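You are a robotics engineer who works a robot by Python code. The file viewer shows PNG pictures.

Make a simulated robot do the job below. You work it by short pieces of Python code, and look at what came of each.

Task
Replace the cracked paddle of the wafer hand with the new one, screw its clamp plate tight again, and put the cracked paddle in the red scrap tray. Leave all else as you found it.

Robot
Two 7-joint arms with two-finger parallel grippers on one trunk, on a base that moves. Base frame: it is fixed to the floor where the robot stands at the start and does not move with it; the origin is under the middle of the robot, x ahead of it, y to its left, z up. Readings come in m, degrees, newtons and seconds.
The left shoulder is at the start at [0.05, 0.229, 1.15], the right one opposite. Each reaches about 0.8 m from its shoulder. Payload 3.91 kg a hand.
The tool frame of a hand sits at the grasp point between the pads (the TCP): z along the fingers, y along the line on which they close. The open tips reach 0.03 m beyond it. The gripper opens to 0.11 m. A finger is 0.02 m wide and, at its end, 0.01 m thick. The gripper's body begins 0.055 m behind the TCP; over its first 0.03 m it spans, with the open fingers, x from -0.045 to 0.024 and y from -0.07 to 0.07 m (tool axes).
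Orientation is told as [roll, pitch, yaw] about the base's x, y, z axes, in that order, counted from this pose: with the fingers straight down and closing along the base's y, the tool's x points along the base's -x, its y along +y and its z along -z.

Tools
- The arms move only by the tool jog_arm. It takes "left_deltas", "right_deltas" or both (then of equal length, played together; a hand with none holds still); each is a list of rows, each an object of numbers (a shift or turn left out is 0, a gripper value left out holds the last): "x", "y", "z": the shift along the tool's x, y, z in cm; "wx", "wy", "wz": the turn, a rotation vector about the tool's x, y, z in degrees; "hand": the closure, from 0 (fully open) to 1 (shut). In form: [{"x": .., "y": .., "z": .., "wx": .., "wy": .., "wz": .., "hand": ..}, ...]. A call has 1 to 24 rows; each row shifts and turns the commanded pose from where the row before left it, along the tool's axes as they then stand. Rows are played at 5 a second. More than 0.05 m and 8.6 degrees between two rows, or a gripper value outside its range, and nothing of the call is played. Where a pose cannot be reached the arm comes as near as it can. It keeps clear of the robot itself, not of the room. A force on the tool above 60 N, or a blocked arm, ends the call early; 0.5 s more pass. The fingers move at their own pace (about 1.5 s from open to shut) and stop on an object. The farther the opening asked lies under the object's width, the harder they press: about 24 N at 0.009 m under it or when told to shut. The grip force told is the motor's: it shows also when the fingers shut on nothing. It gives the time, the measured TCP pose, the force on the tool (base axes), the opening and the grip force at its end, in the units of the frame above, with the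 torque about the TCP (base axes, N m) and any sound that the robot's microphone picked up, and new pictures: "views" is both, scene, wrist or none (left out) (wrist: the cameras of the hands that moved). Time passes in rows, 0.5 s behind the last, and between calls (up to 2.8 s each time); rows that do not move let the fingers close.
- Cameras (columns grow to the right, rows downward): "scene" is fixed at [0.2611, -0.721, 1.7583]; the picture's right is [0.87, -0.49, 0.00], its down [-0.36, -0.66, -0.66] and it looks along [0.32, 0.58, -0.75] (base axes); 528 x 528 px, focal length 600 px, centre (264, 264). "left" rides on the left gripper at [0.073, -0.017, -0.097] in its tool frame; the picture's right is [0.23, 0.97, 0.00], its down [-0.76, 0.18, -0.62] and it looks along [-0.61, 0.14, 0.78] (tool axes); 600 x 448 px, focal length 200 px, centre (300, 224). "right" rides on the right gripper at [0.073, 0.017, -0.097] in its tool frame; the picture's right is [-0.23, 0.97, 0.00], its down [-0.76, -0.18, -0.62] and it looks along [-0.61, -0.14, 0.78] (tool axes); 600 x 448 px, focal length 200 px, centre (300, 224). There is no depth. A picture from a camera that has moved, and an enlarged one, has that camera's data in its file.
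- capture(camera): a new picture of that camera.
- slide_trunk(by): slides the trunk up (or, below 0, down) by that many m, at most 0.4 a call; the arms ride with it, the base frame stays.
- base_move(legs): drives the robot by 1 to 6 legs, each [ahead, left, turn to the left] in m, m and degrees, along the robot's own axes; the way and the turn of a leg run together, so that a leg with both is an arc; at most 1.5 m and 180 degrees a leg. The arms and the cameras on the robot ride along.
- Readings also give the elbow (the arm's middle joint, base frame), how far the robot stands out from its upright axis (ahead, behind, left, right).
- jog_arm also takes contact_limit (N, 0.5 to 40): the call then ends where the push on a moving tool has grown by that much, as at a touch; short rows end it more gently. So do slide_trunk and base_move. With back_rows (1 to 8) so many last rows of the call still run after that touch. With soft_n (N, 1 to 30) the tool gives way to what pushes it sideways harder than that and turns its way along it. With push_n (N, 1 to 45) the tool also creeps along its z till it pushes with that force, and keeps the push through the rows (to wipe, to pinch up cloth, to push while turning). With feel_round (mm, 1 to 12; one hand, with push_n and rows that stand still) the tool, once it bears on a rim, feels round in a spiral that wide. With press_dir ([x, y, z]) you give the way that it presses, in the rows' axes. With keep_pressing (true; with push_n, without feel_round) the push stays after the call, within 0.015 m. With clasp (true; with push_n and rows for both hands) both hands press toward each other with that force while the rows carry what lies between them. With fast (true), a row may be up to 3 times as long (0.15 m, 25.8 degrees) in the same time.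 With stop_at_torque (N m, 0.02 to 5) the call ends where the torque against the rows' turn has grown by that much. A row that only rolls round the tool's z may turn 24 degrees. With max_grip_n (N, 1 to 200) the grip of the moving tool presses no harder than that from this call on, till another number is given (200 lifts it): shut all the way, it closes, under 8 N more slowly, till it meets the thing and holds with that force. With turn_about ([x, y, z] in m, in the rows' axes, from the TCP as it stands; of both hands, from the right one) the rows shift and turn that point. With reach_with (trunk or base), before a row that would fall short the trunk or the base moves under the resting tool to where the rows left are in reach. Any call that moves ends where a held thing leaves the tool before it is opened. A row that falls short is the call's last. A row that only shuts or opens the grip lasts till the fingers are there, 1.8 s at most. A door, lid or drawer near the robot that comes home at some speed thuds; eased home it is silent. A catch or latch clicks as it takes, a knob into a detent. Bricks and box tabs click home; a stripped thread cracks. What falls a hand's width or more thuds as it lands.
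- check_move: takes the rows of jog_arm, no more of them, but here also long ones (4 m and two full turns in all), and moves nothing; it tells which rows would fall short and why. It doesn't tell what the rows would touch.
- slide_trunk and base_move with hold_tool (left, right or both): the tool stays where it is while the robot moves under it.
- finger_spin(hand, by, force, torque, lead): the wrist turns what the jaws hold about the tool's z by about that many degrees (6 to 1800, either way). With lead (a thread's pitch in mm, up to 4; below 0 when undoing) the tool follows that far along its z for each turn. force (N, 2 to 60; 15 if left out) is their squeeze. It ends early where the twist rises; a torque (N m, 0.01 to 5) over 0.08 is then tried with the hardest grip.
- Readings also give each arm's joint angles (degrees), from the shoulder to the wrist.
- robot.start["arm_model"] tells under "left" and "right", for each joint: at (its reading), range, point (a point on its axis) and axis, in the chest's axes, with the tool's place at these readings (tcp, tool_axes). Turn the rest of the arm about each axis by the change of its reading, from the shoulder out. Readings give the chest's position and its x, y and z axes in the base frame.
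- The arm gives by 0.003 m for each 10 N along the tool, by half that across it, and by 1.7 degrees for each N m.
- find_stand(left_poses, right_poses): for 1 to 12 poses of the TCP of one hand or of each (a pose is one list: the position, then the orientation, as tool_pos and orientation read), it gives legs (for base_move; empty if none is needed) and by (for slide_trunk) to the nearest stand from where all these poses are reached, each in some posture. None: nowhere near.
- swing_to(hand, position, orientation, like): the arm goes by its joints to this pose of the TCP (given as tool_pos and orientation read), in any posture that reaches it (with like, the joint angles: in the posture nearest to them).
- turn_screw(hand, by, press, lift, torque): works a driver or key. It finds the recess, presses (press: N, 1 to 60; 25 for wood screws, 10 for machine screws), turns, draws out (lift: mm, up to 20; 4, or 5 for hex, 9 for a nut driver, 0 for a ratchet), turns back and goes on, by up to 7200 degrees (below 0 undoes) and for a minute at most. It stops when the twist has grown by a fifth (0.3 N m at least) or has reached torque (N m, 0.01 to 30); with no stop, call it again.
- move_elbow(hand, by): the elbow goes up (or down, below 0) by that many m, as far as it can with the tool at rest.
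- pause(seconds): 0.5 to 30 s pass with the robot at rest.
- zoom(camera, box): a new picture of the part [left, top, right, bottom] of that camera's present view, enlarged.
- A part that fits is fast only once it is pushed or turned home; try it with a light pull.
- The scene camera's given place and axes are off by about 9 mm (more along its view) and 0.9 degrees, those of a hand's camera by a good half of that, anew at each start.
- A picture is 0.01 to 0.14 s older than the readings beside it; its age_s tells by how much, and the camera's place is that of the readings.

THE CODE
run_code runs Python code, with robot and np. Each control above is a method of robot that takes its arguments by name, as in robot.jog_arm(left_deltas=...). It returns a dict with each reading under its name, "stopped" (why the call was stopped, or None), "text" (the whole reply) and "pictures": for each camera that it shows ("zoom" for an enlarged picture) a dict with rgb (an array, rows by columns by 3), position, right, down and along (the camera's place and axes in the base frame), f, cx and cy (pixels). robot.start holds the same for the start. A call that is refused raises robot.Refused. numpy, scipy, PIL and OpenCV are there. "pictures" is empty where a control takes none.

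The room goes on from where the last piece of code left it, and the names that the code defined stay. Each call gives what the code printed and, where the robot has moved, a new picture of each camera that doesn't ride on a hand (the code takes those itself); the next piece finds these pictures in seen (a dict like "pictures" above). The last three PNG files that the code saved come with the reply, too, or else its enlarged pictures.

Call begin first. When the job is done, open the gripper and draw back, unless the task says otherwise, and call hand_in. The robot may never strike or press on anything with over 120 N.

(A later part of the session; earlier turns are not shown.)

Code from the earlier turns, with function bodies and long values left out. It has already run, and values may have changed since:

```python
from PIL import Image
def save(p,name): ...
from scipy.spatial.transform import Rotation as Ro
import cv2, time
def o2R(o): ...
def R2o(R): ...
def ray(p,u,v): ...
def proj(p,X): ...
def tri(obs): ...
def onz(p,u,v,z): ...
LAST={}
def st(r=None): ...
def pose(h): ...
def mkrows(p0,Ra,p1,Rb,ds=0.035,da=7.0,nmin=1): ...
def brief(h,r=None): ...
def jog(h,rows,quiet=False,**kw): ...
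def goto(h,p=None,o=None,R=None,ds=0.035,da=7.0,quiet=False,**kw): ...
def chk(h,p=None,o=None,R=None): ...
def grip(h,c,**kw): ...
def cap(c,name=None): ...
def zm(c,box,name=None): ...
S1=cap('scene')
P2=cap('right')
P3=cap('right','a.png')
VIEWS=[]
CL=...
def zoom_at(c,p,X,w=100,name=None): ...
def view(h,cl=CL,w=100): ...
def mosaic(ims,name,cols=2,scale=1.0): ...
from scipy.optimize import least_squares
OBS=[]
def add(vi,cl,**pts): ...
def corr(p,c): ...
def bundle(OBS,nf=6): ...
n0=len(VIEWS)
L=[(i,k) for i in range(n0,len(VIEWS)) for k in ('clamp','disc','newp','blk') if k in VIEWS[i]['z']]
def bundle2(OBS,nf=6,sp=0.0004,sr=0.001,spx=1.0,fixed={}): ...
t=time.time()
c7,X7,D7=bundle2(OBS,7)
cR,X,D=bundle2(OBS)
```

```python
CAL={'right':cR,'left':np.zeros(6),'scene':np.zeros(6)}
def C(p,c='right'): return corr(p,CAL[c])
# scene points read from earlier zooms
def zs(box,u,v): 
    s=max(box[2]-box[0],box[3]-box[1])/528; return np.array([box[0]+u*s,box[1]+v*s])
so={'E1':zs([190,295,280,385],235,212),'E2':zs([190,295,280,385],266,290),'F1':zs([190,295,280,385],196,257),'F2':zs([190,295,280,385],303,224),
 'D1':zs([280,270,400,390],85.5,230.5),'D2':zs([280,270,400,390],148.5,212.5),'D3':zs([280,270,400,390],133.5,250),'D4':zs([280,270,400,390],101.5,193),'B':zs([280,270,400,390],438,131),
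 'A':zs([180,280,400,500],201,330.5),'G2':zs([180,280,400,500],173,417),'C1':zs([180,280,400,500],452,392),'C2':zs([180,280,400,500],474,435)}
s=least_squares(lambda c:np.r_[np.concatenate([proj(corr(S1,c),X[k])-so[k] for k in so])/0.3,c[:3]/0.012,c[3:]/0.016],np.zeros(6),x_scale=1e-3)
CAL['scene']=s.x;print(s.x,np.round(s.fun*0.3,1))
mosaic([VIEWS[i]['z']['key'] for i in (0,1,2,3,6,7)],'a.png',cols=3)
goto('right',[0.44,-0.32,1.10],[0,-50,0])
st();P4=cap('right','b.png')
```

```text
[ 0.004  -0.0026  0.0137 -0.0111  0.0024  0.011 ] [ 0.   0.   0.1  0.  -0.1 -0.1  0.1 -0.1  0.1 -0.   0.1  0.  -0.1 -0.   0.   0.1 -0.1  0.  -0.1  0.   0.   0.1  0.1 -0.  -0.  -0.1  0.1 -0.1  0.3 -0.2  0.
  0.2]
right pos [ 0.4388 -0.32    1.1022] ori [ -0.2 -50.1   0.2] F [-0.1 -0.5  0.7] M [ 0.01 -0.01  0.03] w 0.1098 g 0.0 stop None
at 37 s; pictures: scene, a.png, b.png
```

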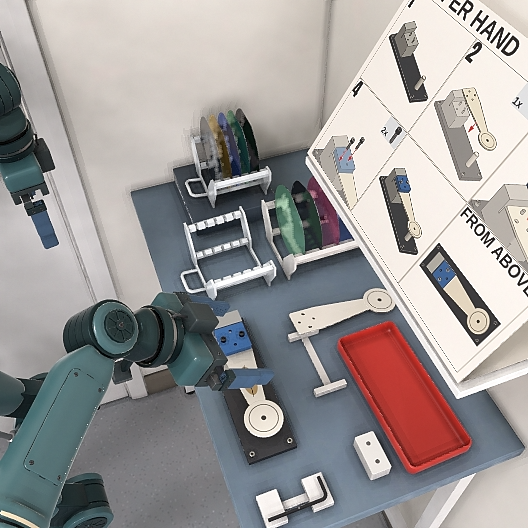

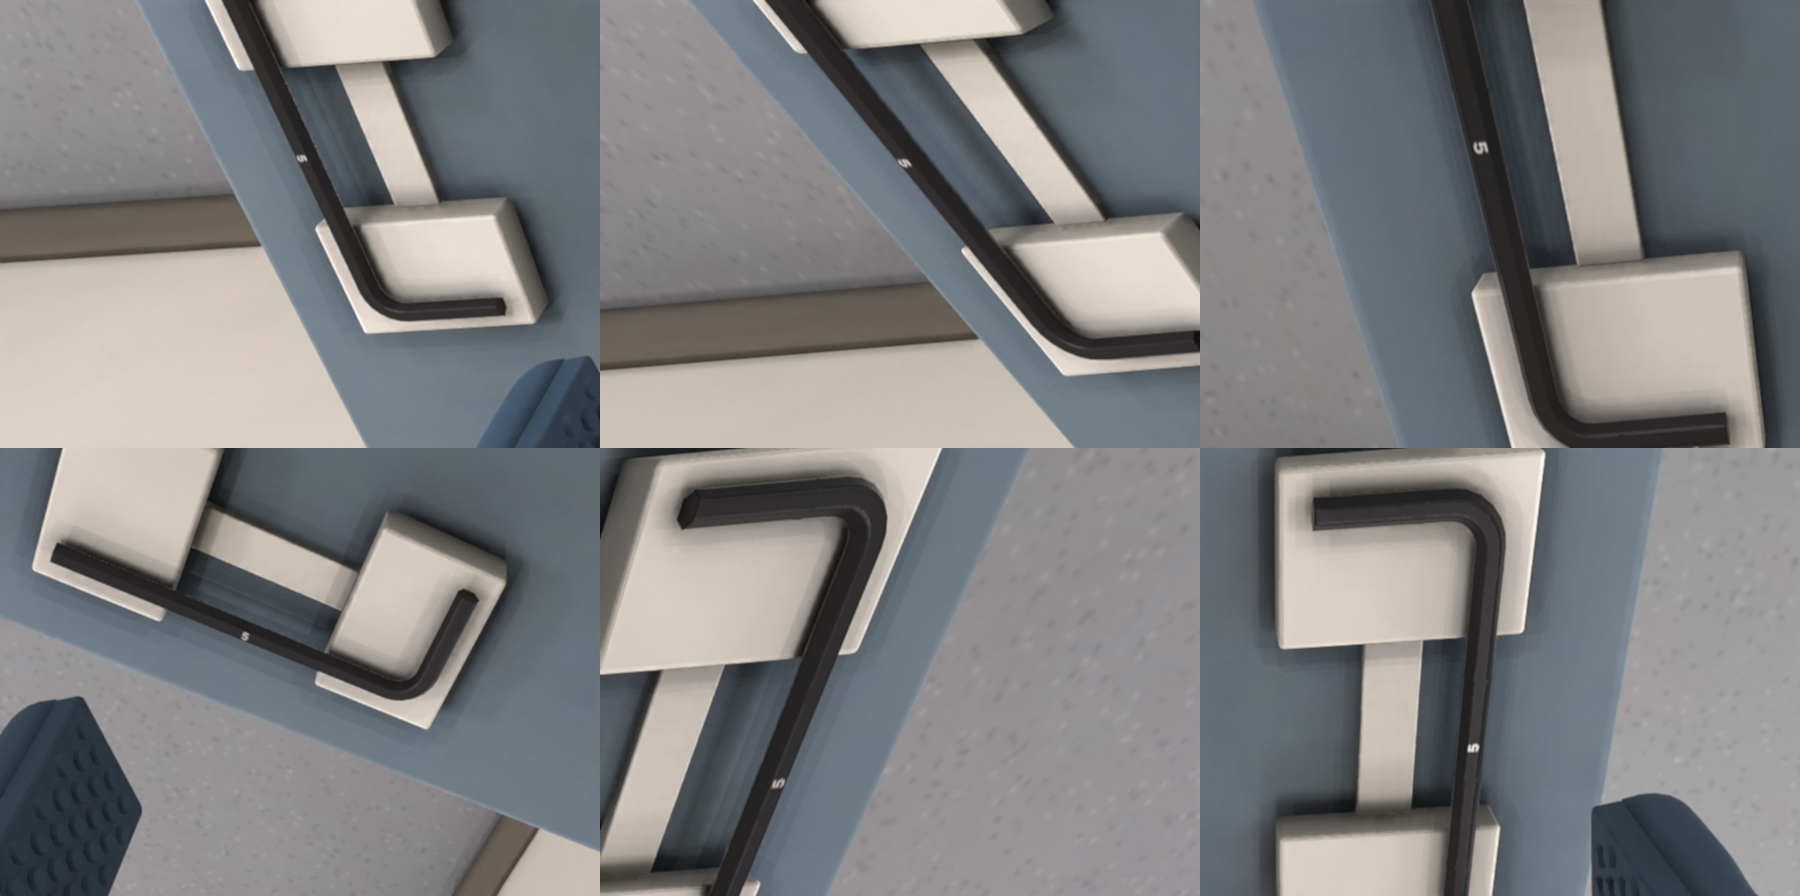

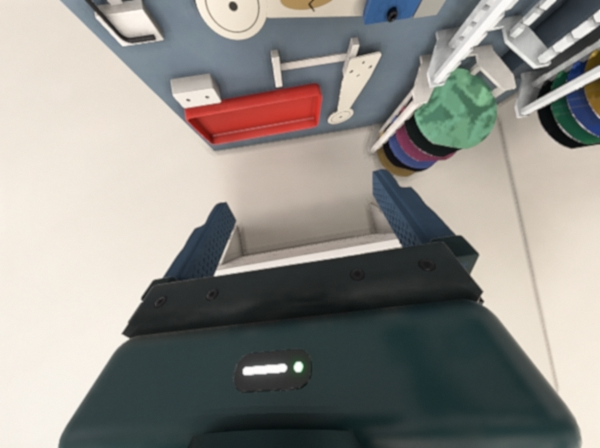

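```python
def CV(vi,cl):
    return corr(VIEWS[vi]['z'][cl],cR+(D[vi] if vi<len(D) else 0))
def T(cl,**o): 
    x=tri([(CV(int(k[1:]),cl),*uv) for k,uv in o.items()]); return x
for n,x in [('label',T('key',v0=(301.5,158),v1=(305,163),v2=(280.5,148),v3=(245,188),v6=(179,335),v7=(273,299.5))),
 ('short end',T('key',v0=(502,306),v2=(527,428),v3=(468,148),v6=(88,63),v7=(114,66))),
 ('blk corner top',T('key',v0=(367,333),v1=(467,375),v3=(427,280),v7=(345,3))),
 ('bar end top -y',T('newp',v0=(233,124),v1=(243,124),v2=(237,98),v4=(91,350))),
 ('bar end top +y',T('newp',v0=(271,122),v1=(278,121),v2=(276,96),v4=(94,295)))]:
    print(n,x[0],np.abs(x[1]).max())
print('long end',onz(CV(3,'key'),56,103,0.8705), 'bend',onz(CV(3,'key'),415,252,0.8705))
Sa=zm('scene',[425,360,485,420],'a.png');Sb=zm('scene',[285,125,345,185],'b.png')
Sc=zm('scene',[270,300,490,520],'c.png')
```

```text
label [ 0.455  -0.4796  0.8686] 1.2
short end [ 0.5044 -0.4544  0.8658] 1.6
blk corner top [ 0.5049 -0.4966  0.8626] 1.8
bar end top -y [ 0.5952 -0.2236  0.863 ] 4.4
bar end top +y [ 0.5966 -0.2142  0.8628] 3.2
long end [ 0.4099 -0.4691  0.8705] bend [ 0.499  -0.484   0.8705]
at 37 s; pictures: a.png, b.png, c.png
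```

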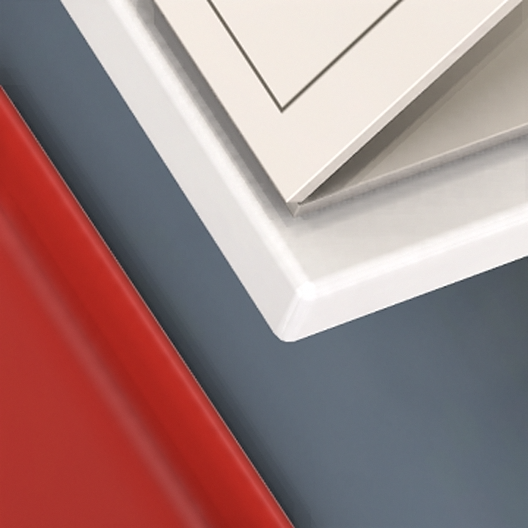

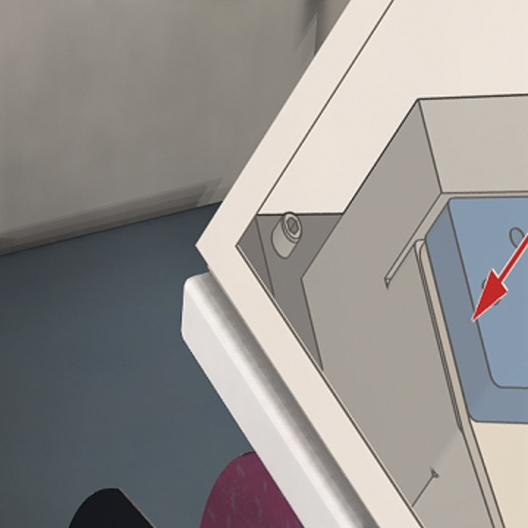

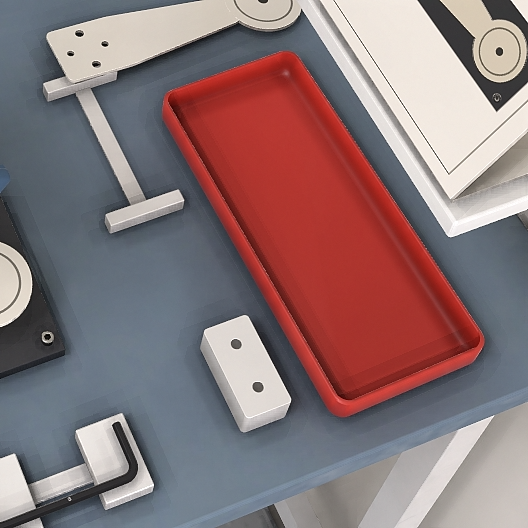

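```python
print('ledge -y lower',tri([(C(Sa,'scene'),286,341),(C(P2),153.7,100.7)]))
print('ledge +y lower',tri([(C(Sb,'scene'),182,333),(C(P2),460.4,19.1)]))
V9=C(VIEWS[9]['full']);V11=C(VIEWS[11]['full']);V10=C(VIEWS[10]['full']);V2=C(VIEWS[2]['full']);V3=C(VIEWS[3]['full'])
Scc=C(Sc,'scene')
print('tray near +y',tri([(Scc,167,96),(V9,435,72),(V11,331,140)]))
print('tray far +y',tri([(Scc,295,54),(V9,542,64),(V11,331,182)]))
print('tray near -y',tri([(Scc,340,402),(V11,185,160),(V2,264,200)]))
print('tray far -y',tri([(Scc,482,344),(V11,211,194),(V9,505,272)]))
print('table corner',tri([(C(S1,'scene'),524,454),(V9,552,281),(V2,269,257)]))
print('table near corner',tri([(V3,196,180),(C(P3),131,100),(C(VIEWS[6]['full']),459,175)]))
print('blk bottom corner',T('blk',v1=(408,128),v2=(396,114),v3=(276,68),v11=(401,91)))
print('bar2',[onz(Scc,u,v,0.863) for u,v in [(105,214),(179,189),(184,200),(110,225)]])
print('bar1',[onz(Scc,u,v,0.863) for u,v in [(43,83),(47,94),(117,72)]])
```

```text
ledge -y lower (array([ 0.6114, -0.54  ,  1.1472]), [array([ 0.2, -1.9]), array([-0.2, -0.1])])
ledge +y lower (array([ 0.6805, -0.1146,  1.147 ]), [array([-1.3, -1.3]), array([-0.2, -0.1])])
tray near +y (array([ 0.6654, -0.2691,  0.8645]), [array([-4.5,  1.7]), array([3.1, 3.4]), array([ 2.2, -0. ])])
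tray far +y (array([ 0.7637, -0.2874,  0.8822]), [array([-5.3, -7.4]), array([ 7.2, -3.4]), array([-3.7, -2.4])])
tray near -y (array([ 0.6287, -0.5154,  0.866 ]), [array([-3.5,  7.7]), array([1.2, 0.6]), array([1.2, 1.8])])
tray far -y (array([ 0.7286, -0.5313,  0.8787]), [array([-1. ,  2.3]), array([2., 0.]), array([-0.1,  2.2])])
table corner (array([ 0.813 , -0.5753,  0.8458]), [array([ 1.5, -3.1]), array([-4.5,  1.2]), array([ 0.2, -0.4])])
table near corner (array([ 0.3656, -0.5011,  0.845 ]), [array([0.6, 1.3]), array([-0. , -0.2]), array([-1.5,  0.6])])
blk bottom corner (array([ 0.5842, -0.4352,  0.8512]), [array([-1.2,  0.3]), array([-1.8,  1.9]), array([-1.9, -1.2]), array([ 3.4, -0.2])])
bar2 [array([ 0.5783, -0.3275,  0.863 ]), array([ 0.6336, -0.3367,  0.863 ]), array([ 0.6316, -0.3455,  0.863 ]), array([ 0.5767, -0.3363,  0.863 ])]
bar1 [array([ 0.597 , -0.2138,  0.863 ]), array([ 0.5946, -0.2236,  0.863 ]), array([ 0.6497, -0.2328,  0.863 ])]
at 37 s; pictures: none, as the robot has not moved
```

```python
print('wheels',onz(V9,222,102,0.05),onz(V9,236,152,0.05))
V4=C(VIEWS[4]['full']);print(onz(V4,208,78,0.05),onz(V4,175,10,0.05))
TY=-9.4
ex=np.array([np.cos(np.radians(TY)),np.sin(np.radians(TY)),0]);ey=np.array([-ex[1],ex[0],0]);ez=np.array([0,0,1.])
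print('long end',onz(CV(3,'key'),56,103,0.8658), 'bend',onz(CV(3,'key'),415,252,0.8658))
print('tray',[onz(Scc,u,v,0.872) for u,v in [(165,94),(297,52),(340,404),(484,344)]])
r=robot.find_stand(left_poses=[[0.48,-0.2,1.0,0,0,-90],[0.511,-0.205,1.0,0,0,-30],[0.511,-0.205,1.05,0,0,0]],right_poses=[[0.455,-0.48,0.885,0,0,-9],[0.594,-0.467,0.91,0,0,-9],[0.70,-0.33,0.89,0,0,-99],[0.64,-0.206,0.89,0,-10,-9],[0.495,-0.2,0.94,0,0,-99]])
print(r['text'])
# finger tips in the tool frame
def tool_cam(h,p):
    P,R=pose(h);q=C(p,h);q['position']=R.T@(q['position']-P)
    for k in('right','down','along'):q[k]=R.T@q[k]
    return q
za=zm('right',[350,150,450,225],'a.png');zb=zm('right',[170,185,270,260],'b.png')
ZA,ZB=tool_cam('right',za),tool_cam('right',zb);print(ZA['position'],ZA['right'],ZA['down'],ZA['along'])
Image.fromarray(VIEWS[5]['full']['rgb']).save('c.png')
```

```text
wheels [0.0885 0.1057 0.05  ] [ 0.0932 -0.1431  0.05  ]
[ 0.101  -0.1347  0.05  ] [0.0839 0.0842 0.05  ]
long end [ 0.4087 -0.4718  0.8658] bend [ 0.4994 -0.487   0.8658]
tray [array([ 0.6655, -0.2711,  0.872 ]), array([ 0.7713, -0.289 ,  0.872 ]), array([ 0.6304, -0.515 ,  0.872 ]), array([ 0.7349, -0.5297,  0.872 ])]
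legs: [[0.225, -0.075, 0.0]]
by: 0.0
[ 0.0773  0.0207 -0.1047] [-0.2277  0.9737  0.0004] [-0.763  -0.1781 -0.6214] [-0.605  -0.1418  0.7835]
at 37 s; pictures: scene, a.png, b.png, c.png
```

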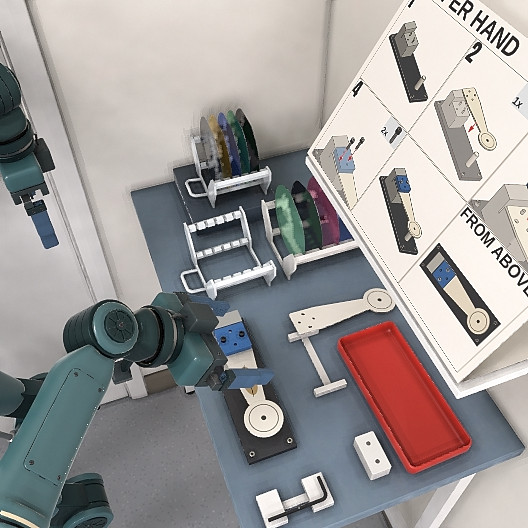

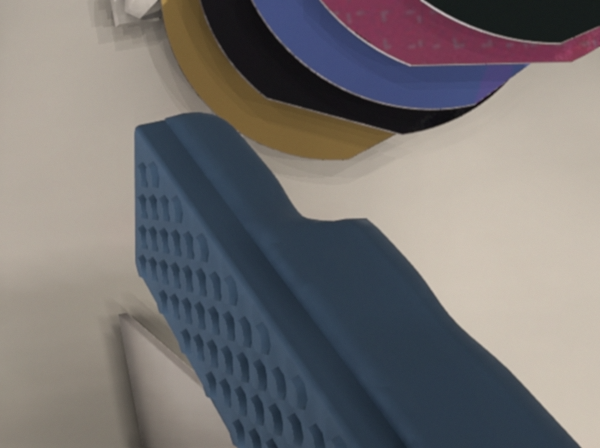

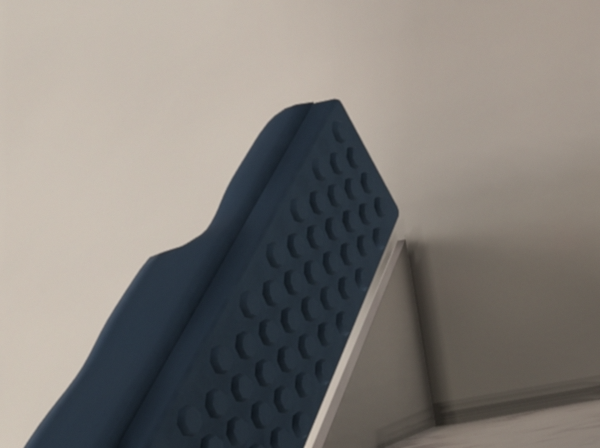

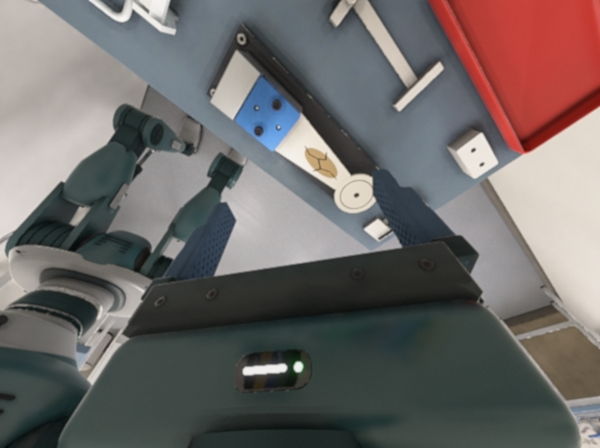

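```python
def ony(p,u,v,y):
    o,d=ray(p,u,v);return o+d*(y-o[1])/d[1]
for p,y,pts in [(ZA,0.0549,[(136,127),(136,267),(236,447)]),(ZB,-0.0549,[(337,98),(399,212),(305,445)])]:
    print([ony(p,u,v,y) for u,v in pts])
goto('right',[0.34,-0.34,1.12],[0,0,0])
r=robot.base_move(legs=[[0.13,-0.12,0]],contact_limit=15);st(r);print(r['text'])
```

```text
[array([0.013 , 0.0549, 0.0207]), array([-0.0056,  0.0549,  0.0212]), array([-0.0058,  0.0549, -0.0133])]
[array([ 0.009 , -0.0549,  0.0293]), array([-0.0104, -0.0549,  0.0294]), array([-0.0106, -0.0549, -0.0137])]
right pos [ 0.3399 -0.3397  1.1186] ori [ 0.2 -0.2  0.2] F [-0.1 -0.2 -0.2] M [-0.02 -0.02  0.05] w 0.1098 g 0.1 stop None
time_s: 43.6
left_tool_pos: [0.4171, -0.1153, 1.1435]
left_orientation: [-0.1, -0.1, 0.0]
left_ft_force: [-0.3, 0.5, -0.2]
left_moment: [-0.01, -0.04, -0.02]
left_width: 0.1099
left_grasp_force: 0.0
left_joint angles: [157.2, 10.4, -118.8, 111.4, -26.9, 68.3, -110.8]
left_elbow: [0.3072, 0.1478, 1.4262]
right_tool_pos: [0.4697, -0.4587, 1.1198]
right_orientation: [0.1, -0.3, 0.2]
right_ft_force: [0.1, 0.4, 0.3]
right_moment: [-0.02, 0.02, 0.03]
right_width: 0.1098
right_grasp_force: 0.1
right_joint angles: [-5.9, 118.2, 23.1, 117.7, -57.9, 89.8, -145.1]
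right_elbow: [0.2132, -0.6184, 1.2976]
trunk travel left (down, up): [-0.367, 0.136]
robot x, y, heading: [0.1276, -0.1207, -0.1]
stands out: [0.387, 0.295, 0.332, 0.572]
chest position: [0.1285, -0.12, 1.1463]
chest axes: [[1.0, 0.0, 0.0003], [0.0, 1.0, -0.0002], [-0.0003, 0.0002, 1.0]]
at 44 s; pictures: scene
```

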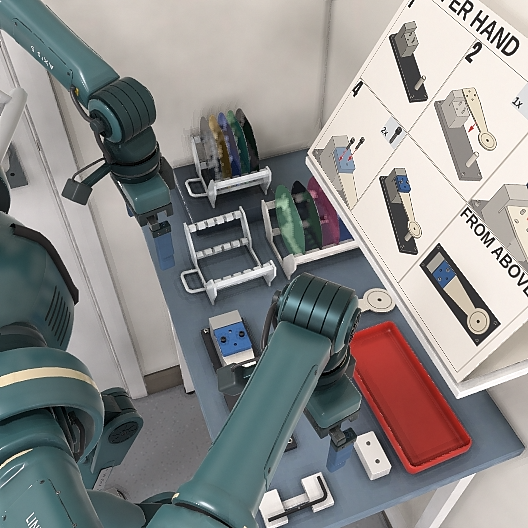

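```python
def wz(h,w): return 1-w/0.11
FT={}
def finger_views(h):
    out=[]
    for c in (0.3,0.6,0.85,1.0):
        grip(h,c,quiet=True,max_grip_n=200); st(); w=LAST[h+'_width']
        p=cap(h); pt=tool_cam(h,p)
        row=[]
        for s in (1,-1):
            u,v=proj(pt,[0,s*w/2,0.027])
            l=int(round(u-50));t=int(round(v-37))
            z=zm(h,[l,t,l+100,t+75]); row.append(tool_cam(h,z))
        out.append((w,row)); print(c,w,LAST[h+'_grasp_force'])
    return out
FT['right']=finger_views('right')
mosaic([z for w,row in FT['right'] for z in row][:7],'a.png',cols=3)
```

```text
0.3 0.077 0.1
0.6 0.0441 0.1
0.85 0.0172 0.0
1.0 0.0 18.6
at 49 s; pictures: scene, a.png
```

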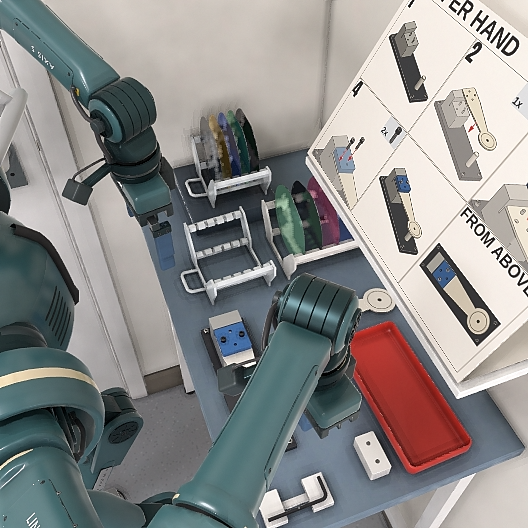

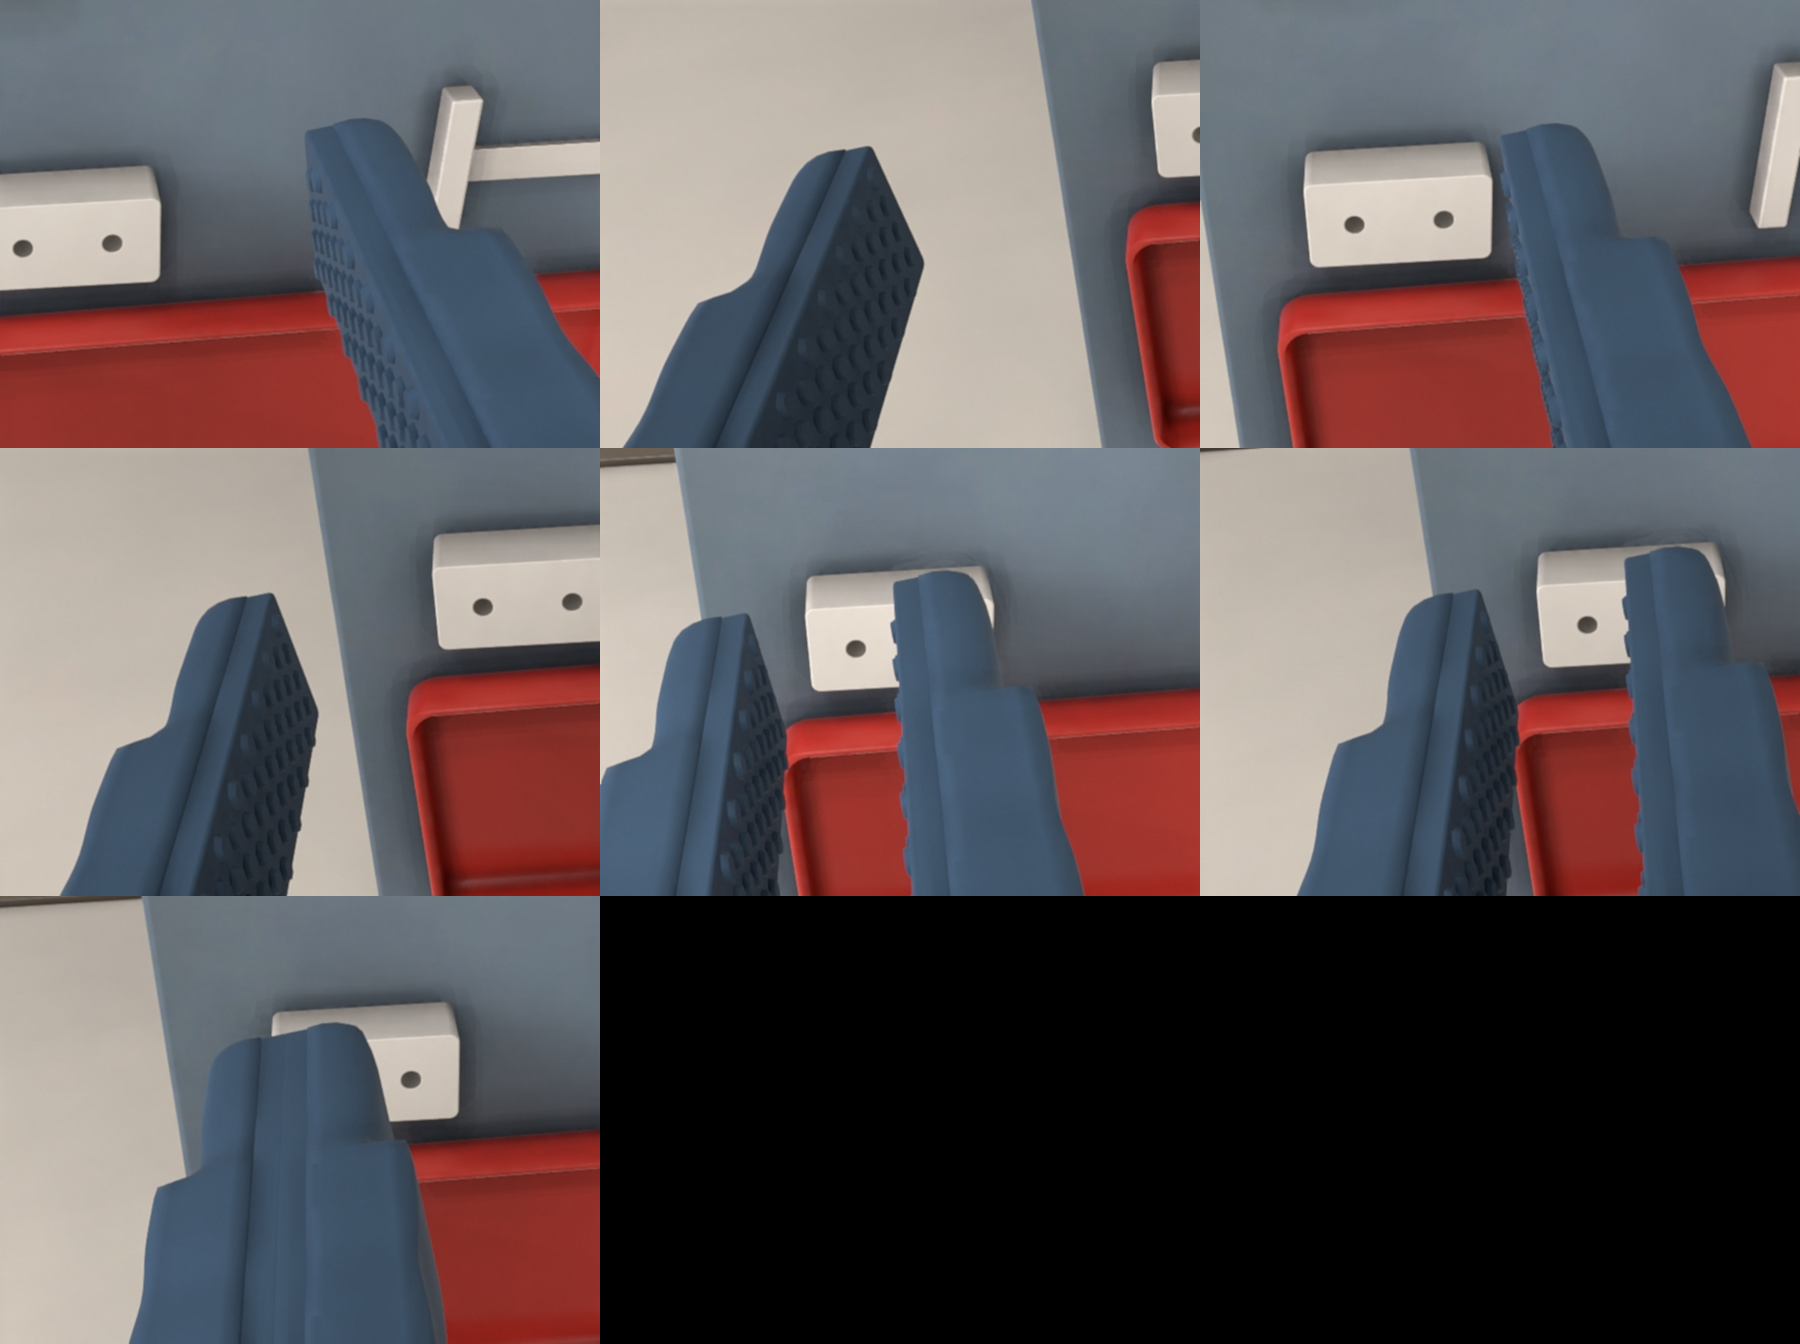

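```python
def shifted(p,dy):
    q=dict(p);q['position']=p['position']-np.array([0,dy,0]);return q
F=FT['right']
print('+y near',tri([(shifted(ZA,.0549),136,127)]+[(shifted(F[i][1][0],F[i][0]/2),*uv) for i,uv in enumerate([(305,131),(301,135),(293,134)])]))
print('-y near',tri([(shifted(ZB,-.0549),337,98)]+[(shifted(F[i][1][1],-F[i][0]/2),*uv) for i,uv in enumerate([(270,146),(272,145),(277,141)])]))
print('-y far',tri([(shifted(ZB,-.0549),399,212)]+[(shifted(F[i][1][1],-F[i][0]/2),*uv) for i,uv in enumerate([(324,264),(319,265),(318,262)])]))
P,R=pose('right')
def world(pt,P,R):
    q=dict(pt);q['position']=P+R@pt['position']
    for k in('right','down','along'):q[k]=R@pt[k]
    return q
W=world(F[1][1][0],P,R)
print(onz(W,243.5,219.5,X['C1'][2])-X['C1'],onz(W,154,224.5,X['C2'][2])-X['C2'])
grip('right',0.0)
```

```text
+y near (array([0.0112, 0.0017, 0.0275]), [array([ -1.8, -13.5]), array([1.1, 3.9]), array([0.1, 4.6]), array([1.1, 4.2])])
-y near (array([ 0.0096, -0.0009,  0.0309]), [array([-4.4, -8.1]), array([3.6, 2.2]), array([0.7, 2.5]), array([-0.3,  3.7])])
-y far (array([-0.0095, -0.0004,  0.0301]), [array([-4.1, -7.2]), array([3.6, 0.5]), array([0.7, 2. ]), array([-0.4,  4.9])])
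[-0.      0.0011  0.    ] [-0.0001  0.001   0.    ]
right pos [ 0.4698 -0.4589  1.1197] ori [ 0.2 -0.3  0.2] F [ 0.6 -0.2 -0.6] M [0.   0.   0.02] w 0.1092 g 0.1 stop None
at 50 s; pictures: scene
```

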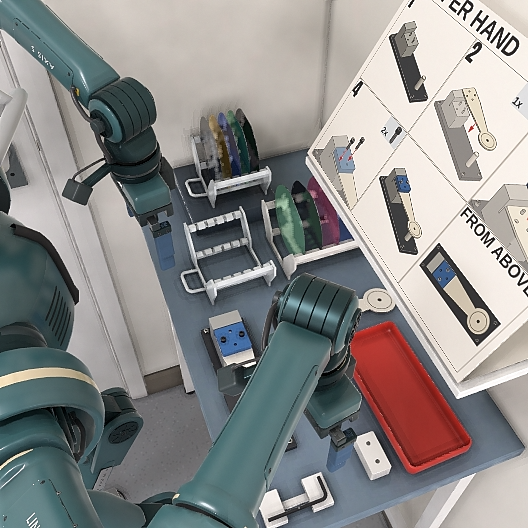

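```python
st();brief('right')
za2=zm('right',[350,150,450,225],'a.png');zb2=zm('right',[170,185,270,260],'b.png')
ZA2,ZB2=tool_cam('right',za2),tool_cam('right',zb2)
for p in (ZA,ZA2,F[0][1][0]): print(p['position'],p['right'],p['down'],p['along'],p['f'],p['cx'],p['cy'])
```

```text
right pos [ 0.4698 -0.4589  1.1197] ori [ 0.2 -0.3  0.2] F [0.6 0.9 0.7] M [-0.01  0.   -0.01] w 0.1092 g 0.0 stop None
[ 0.0773  0.0207 -0.1047] [-0.2277  0.9737  0.0004] [-0.763  -0.1781 -0.6214] [-0.605  -0.1418  0.7835] 1193.6 -297.3 442.0
[ 0.0795  0.0201 -0.1054] [-0.2257  0.9742  0.0002] [-0.764  -0.1769 -0.6205] [-0.6045 -0.1402  0.7842] 1193.6 -297.3 442.0
[ 0.0795  0.0201 -0.1054] [-0.2257  0.9742  0.0001] [-0.764  -0.1769 -0.6205] [-0.6045 -0.1402  0.7842] 1193.6 13.3 418.1
at 51 s; pictures: scene, a.png, b.png
```

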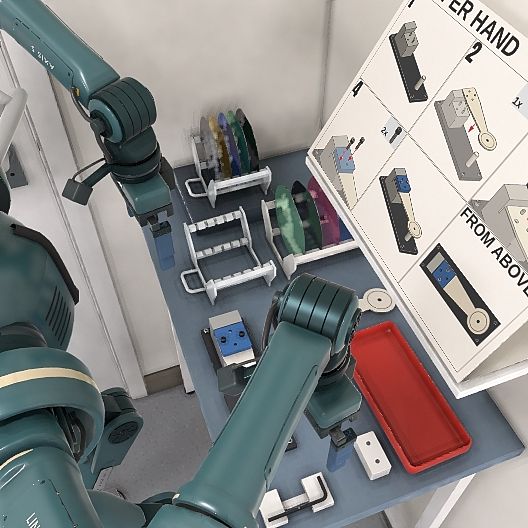

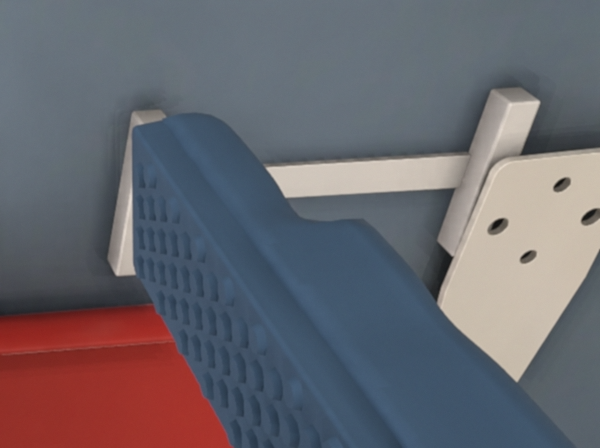

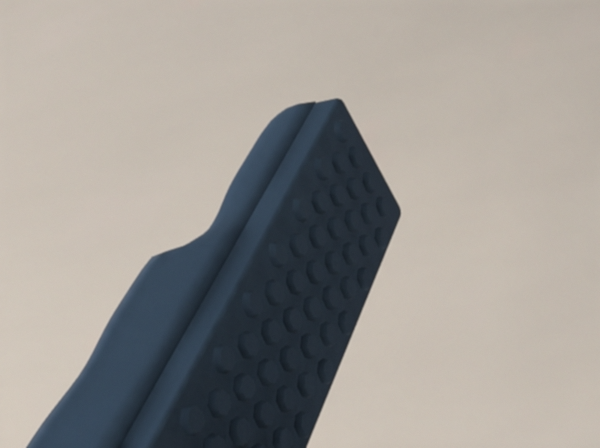

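```python
A=[]
for V in VIEWS:
    P,R=V['pose'];p=V['full'];A.append(np.r_[R.T@(p['position']-P),R.T@p['along'],R.T@p['right']])
print(np.array(A))
print('+y near',tri([(shifted(ZA2,.0546),133,127)]+[(shifted(F[i][1][0],F[i][0]/2),*uv) for i,uv in enumerate([(305,131),(301,135),(293,134)])]))
print('-y near',tri([(shifted(ZB2,-.0546),339,98)]+[(shifted(F[i][1][1],-F[i][0]/2),*uv) for i,uv in enumerate([(270,146),(272,145),(277,141)])]))
print('-y far',tri([(shifted(ZB2,-.0546),401,212)]+[(shifted(F[i][1][1],-F[i][0]/2),*uv) for i,uv in enumerate([(324,264),(319,265),(318,262)])]))
```

```text
[[ 0.0733  0.0171 -0.0969 -0.6078 -0.1415  0.7814 -0.2272  0.9739 -0.0004]
 [ 0.0721  0.0174 -0.0981 -0.6086 -0.1414  0.7808 -0.2262  0.9741 -0.    ]
 [ 0.0719  0.017  -0.0981 -0.6074 -0.1419  0.7816 -0.2276  0.9738 -0.    ]
 [ 0.0749  0.0167 -0.0973 -0.6066 -0.1414  0.7823 -0.2256  0.9742  0.0011]
 [ 0.0737  0.018  -0.0968 -0.6076 -0.1425  0.7814 -0.2279  0.9736  0.0004]
 [ 0.0726  0.0166 -0.0984 -0.6073 -0.1427  0.7816 -0.2304  0.9731 -0.0014]
 [ 0.0728  0.0161 -0.0966 -0.6061 -0.1415  0.7827 -0.2277  0.9738 -0.0002]
 [ 0.0724  0.0175 -0.097  -0.6047 -0.1428  0.7836 -0.2275  0.9738  0.0019]
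 [ 0.0737  0.0159 -0.0978 -0.6071 -0.1423  0.7818 -0.2285  0.9735 -0.0002]
 [ 0.075   0.0162 -0.0958 -0.6061 -0.1437  0.7823 -0.2279  0.9737  0.0022]
 [ 0.0723  0.0175 -0.0958 -0.6059 -0.1402  0.783  -0.2274  0.9738 -0.0016]
 [ 0.073   0.0164 -0.0976 -0.6068 -0.143   0.7818 -0.2283  0.9737  0.0009]]
+y near (array([0.0116, 0.0017, 0.0278]), [array([-0.2, -0.9]), array([ 0.4, -0.1]), array([-0.6,  0.7]), array([0.4, 0.3])])
-y near (array([0.0115, 0.    , 0.028 ]), [array([0.6, 0.3]), array([-0.5, -0.1]), array([-0.7, -0.4]), array([0.6, 0.2])])
-y far (array([-0.0073,  0.0004,  0.0274]), [array([-0.2, -0.1]), array([ 0.1, -1.5]), array([-0.5, -0.4]), array([0.6, 2.1])])
at 51 s; pictures: none, as the robot has not moved
```

```python
def orth(M):
    U,_,Vt=np.linalg.svd(M);return U@Vt
Am=np.array(A).mean(0);print(Am)
al=Am[3:6]/np.linalg.norm(Am[3:6]);ri=Am[6:9];ri[2]=0;dn=np.cross(al,ri)
MR=orth(np.array([ri,dn,al]).T)
M_=np.diag([1,-1,1.])
ML=M_@MR@np.diag([-1,1,1.])
MOUNT={'right':(np.array([0.073,0.017,-0.097]),MR),'left':(np.array([0.073,-0.017,-0.097]),ML)}
print(MR.T,ML.T)
def setcam(p,pos,Rm):
    q=dict(p);q['position']=np.array(pos);q['right'],q['down'],q['along']=Rm.T;return q
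def fused(p,h,ps):
    P,R=ps;t,M=MOUNT[h]
    Rc=orth(np.array([p['right'],p['down'],p['along']]).T)
    return setcam(p,(P+R@t+p['position'])/2,orth(R@M+Rc))
def intool(p,h): return corr(setcam(p,*MOUNT[h]),CAL[h])
# finger observations: (picture, finger sign, half width, corner sign x, uv)
FO={'right':[(za2,1,.0546,1,(133,127)),(zb2,-1,.0546,1,(339,98)),(zb2,-1,.0546,-1,(401,212))]}
for i,(a,b,c) in enumerate([((305,131),(270,146),(324,264)),((301,135),(272,145),(319,265)),((293,134),(277,141),(318,262))]):
    FO['right']+= [(F[i][1][0],1,F[i][0]/2,1,a),(F[i][1][1],-1,F[i][0]/2,1,b),(F[i][1][1],-1,F[i][0]/2,-1,c)]
def bundle3(OBS,h,fo,sp=0.0004,sr=0.001,fixed={}):
    names=sorted(set(o[1] for o in OBS)-set(fixed)); vs=sorted(set(o[4] for o in OBS)); nv=len(vs)*6
    PP=[fused(o[0],h,VIEWS[o[4]]['pose']) for o in OBS]
    X0=[tri([(p,*o[2]) for p,o in zip(PP,OBS) if o[1]==n])[0] for n in names]
    Pn=np.array([p['position'] for p in PP]);Rn=np.array([np.array([p['right'],p['down'],p['along']]).T for p in PP])
    K=np.array([[p['f'],p['cx'],p['cy']] for p in PP]);UV=np.array([o[2] for o in OBS]);vi=[vs.index(o[4]) for o in OBS]
    def res(x):
        c=x[:6];fp=x[6:9];Dv=x[9:9+nv].reshape(-1,6);XX=dict(zip(names,x[9+nv:].reshape(-1,3)));XX.update(fixed)
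        cc=c+Dv[vi];Xw=np.array([XX[o[1]] for o in OBS])
        d=np.einsum('nji,nj->ni',Rn,Xw-Pn)-cc[:,:3]
        d=np.einsum('nji,nj->ni',Ro.from_rotvec(cc[:,3:]).as_matrix(),d)
        e=K[:,1:]+K[:,:1]*d[:,:2]/d[:,2:]-UV
        ef=[(proj(corr(setcam(p,*MOUNT[h]),c),[sx*fp[0],s*(hw+fp[1]),fp[2]])-uv)/2 for p,s,hw,sx,uv in fo]
        return np.r_[e.ravel(),np.ravel(ef),(Dv/([sp]*3+[sr]*3)).ravel(),(fp-[0.0095,0.0007,0.029])/0.003]
    s=least_squares(res,np.r_[np.zeros(6),0.0095,0,0.029,np.zeros(nv),np.ravel(X0)],x_scale=1e-3,max_nfev=15)
    cov=np.linalg.inv(s.jac.T@s.jac);n=2*len(OBS)
    print('c',s.x[:3]*1e3,np.degrees(s.x[3:6]),'finger',s.x[6:9],'sd',np.sqrt(np.diag(cov))[:9]*1e3,'rms',np.sqrt(np.mean(s.fun[:n]**2)),'fres',np.round(s.fun[n:n+2*len(fo)]*2,1))
    Dv=s.x[9:9+nv].reshape(-1,6);print('view sd',Dv[:,:3].std()*1e3,np.degrees(Dv[:,3:].std()))
    return s.x[:6],dict(zip(names,s.x[9+nv:].reshape(-1,3))),dict(zip(vs,Dv))
ca,Xa,Da=bundle3(OBS,'right',[])
cb,Xb,Db=bundle3(OBS,'right',FO['right'])
for k in X: print(k,X[k],Xa[k],Xb[k])
```

```text
[ 0.0731  0.0169 -0.0972 -0.6068 -0.1421  0.782  -0.2277  0.9738  0.0002]
[[-0.2277  0.9737  0.0001]
 [-0.7615 -0.1781 -0.6232]
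 [-0.6069 -0.142   0.782 ]] [[ 0.2277  0.9737 -0.0001]
 [-0.7615  0.1781 -0.6232]
 [-0.6069  0.142   0.782 ]]
c [ 1.1433  1.1078 -9.3493] [ 0.2488  0.0254 -0.0271] finger [0.0095 0.0007 0.029 ] sd [0.2186 0.3971 0.4812 0.6941 1.0155 1.0593 3.     3.     3.    ] rms 0.4774765448806942 fres []
view sd 0.29622505853561454 0.031390575368507936
c [ 1.1485  1.1437 -9.2945] [ 0.249   0.0372 -0.0444] finger [0.0096 0.0008 0.0286] sd [0.1571 0.3817 0.4665 0.6899 0.9478 0.926  0.0942 0.1082 0.6247] rms 0.4764171586315231 fres [-0.6 -1.4  1.2  0.8  0.3  0.1  0.3 -0.4  0.1  0.2 -0.  -1.2 -0.5  0.3 -0.3 -0.3 -1.2 -0.3  0.7  0.2  1.1  0.3 -0.7  2.3]
view sd 0.2978387330753916 0.031587665517309585
A [ 0.4713 -0.3486  0.9047] [ 0.4714 -0.3488  0.9038] [ 0.4714 -0.3488  0.9038]
B [ 0.7866 -0.2295  0.8581] [ 0.7873 -0.2296  0.8566] [ 0.7872 -0.2296  0.8566]
C1 [ 0.5964 -0.4521  0.8752] [ 0.5965 -0.4523  0.8741] [ 0.5965 -0.4523  0.8742]
C2 [ 0.5916 -0.4817  0.8753] [ 0.5916 -0.4819  0.8742] [ 0.5917 -0.4818  0.8743]
D1 [ 0.6271 -0.2039  0.8669] [ 0.6272 -0.204   0.8658] [ 0.6272 -0.204   0.8658]
D2 [ 0.6548 -0.2083  0.8652] [ 0.655  -0.2084  0.864 ] [ 0.6549 -0.2084  0.8641]
D3 [ 0.6385 -0.2218  0.8673] [ 0.6386 -0.222   0.8662] [ 0.6385 -0.222   0.8663]
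D4 [ 0.6434 -0.1902  0.8649] [ 0.6435 -0.1904  0.8638] [ 0.6434 -0.1904  0.8638]
E1 [ 0.4976 -0.1887  0.9144] [ 0.4976 -0.1888  0.9134] [ 0.4976 -0.1889  0.9135]
E2 [ 0.4931 -0.2164  0.9144] [ 0.4931 -0.2165  0.9134] [ 0.4931 -0.2166  0.9135]
F1 [ 0.4795 -0.1999  0.9198] [ 0.4795 -0.2001  0.9188] [ 0.4795 -0.2001  0.9189]
F2 [ 0.5111 -0.205   0.9196] [ 0.5112 -0.2052  0.9186] [ 0.5112 -0.2052  0.9187]
G2 [ 0.4357 -0.3752  0.8664] [ 0.4357 -0.3754  0.8654] [ 0.4358 -0.3754  0.8655]
at 51 s; pictures: none, as the robot has not moved
```

```python
CAL['right']=cb;X=Xb
def shot(h,name=None):
    st();p=cap(h,name);return corr(fused(p,h,pose(h)),CAL[h])
def zshot(h,box,name=None):
    return corr(fused(zm(h,box,name),h,pose(h)),CAL[h])
def zat(h,Xw,w=100,name=None):
    p=shot(h);z=zoom_at(h,p,Xw,w,name);return corr(fused(z,h,pose(h)),CAL[h])
n1=len(VIEWS)
CLL={k:CL[k] for k in ('clamp','disc','newp')}
for p,o in [([0.50,-0.22,1.05],[0,-8,0]),([0.49,-0.26,1.04],[0,0,-70]),([0.48,-0.26,1.04],[0,20,-90]),([0.48,-0.22,1.06],[-20,0,30]),([0.48,-0.20,1.06],[0,0,70])]:
    c=chk('left',p,o)
    if 'every row' not in c['text']: continue
    r=goto('left',p,o); print(r['left_joint angles'],r['left_elbow']); view('left',CLL)
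mosaic([V['full'] for V in VIEWS[n1:]],'a.png',cols=3)
L=[(i,k) for i in range(n1,len(VIEWS)) for k in ('clamp','disc','newp') if k in VIEWS[i]['z']];print(L)
mosaic([VIEWS[i]['z'][k] for i,k in L[:9]],'b.png',cols=3)
if len(L)>9: mosaic([VIEWS[i]['z'][k] for i,k in L[9:]],'c.png',cols=3)
```

```text
every row is in reach
left pos [ 0.4986 -0.22    1.0503] ori [ 0.2 -8.   0.1] F [-1.  -0.2  0. ] M [0. 0. 0.] w 0.1099 g 0.0 stop None
[141.4, -12.0, -122.5, 92.2, -39.6, 57.8, -104.5] [0.3744, 0.0288, 1.3777]
every row is in reach
left pos [ 0.49   -0.2608  1.0393] ori [  0.    0.  -70.4] F [-0.2 -0.3  0.5] M [ 0.01 -0.02 -0.01] w 0.1099 g 0.0 stop None
[119.2, -11.0, -104.8, 80.9, -57.5, 76.5, -166.3] [0.4419, 0.0282, 1.29]
left hand would fall short: row 3 (row 3: joint 6, 7 at its end (1 is at the shoulder); short by 0.001 m and 10.0 degrees; another posture of the arm reaches the last pose; with reach_with the robot looks for a place from which the rows are in reach)
every row is in reach
left pos [ 0.4816 -0.2184  1.0604] ori [-19.8   0.2  30.3] F [-0.5 -0.3  0.4] M [ 0.   -0.04  0.  ] w 0.1099 g 0.0 stop None
[142.1, -0.4, -119.9, 106.9, -47.6, 39.6, -66.8] [0.3765, 0.0909, 1.3837]
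every row is in reach
left pos [ 0.4789 -0.2003  1.0576] ori [ 0.   0.  69.9] F [-0.4 -0.2  0. ] M [ 0.   -0.01 -0.01] w 0.1099 g 0.1 stop None
[143.6, -9.2, -124.5, 94.5, -28.8, 59.8, -42.5] [0.3692, 0.0446, 1.3822]
[(12, 'clamp'), (12, 'disc'), (12, 'newp'), (13, 'clamp'), (13, 'disc'), (13, 'newp'), (14, 'clamp'), (14, 'disc'), (14, 'newp'), (15, 'clamp'), (15, 'newp')]
at 62 s; pictures: scene, a.png, b.png, c.png
```

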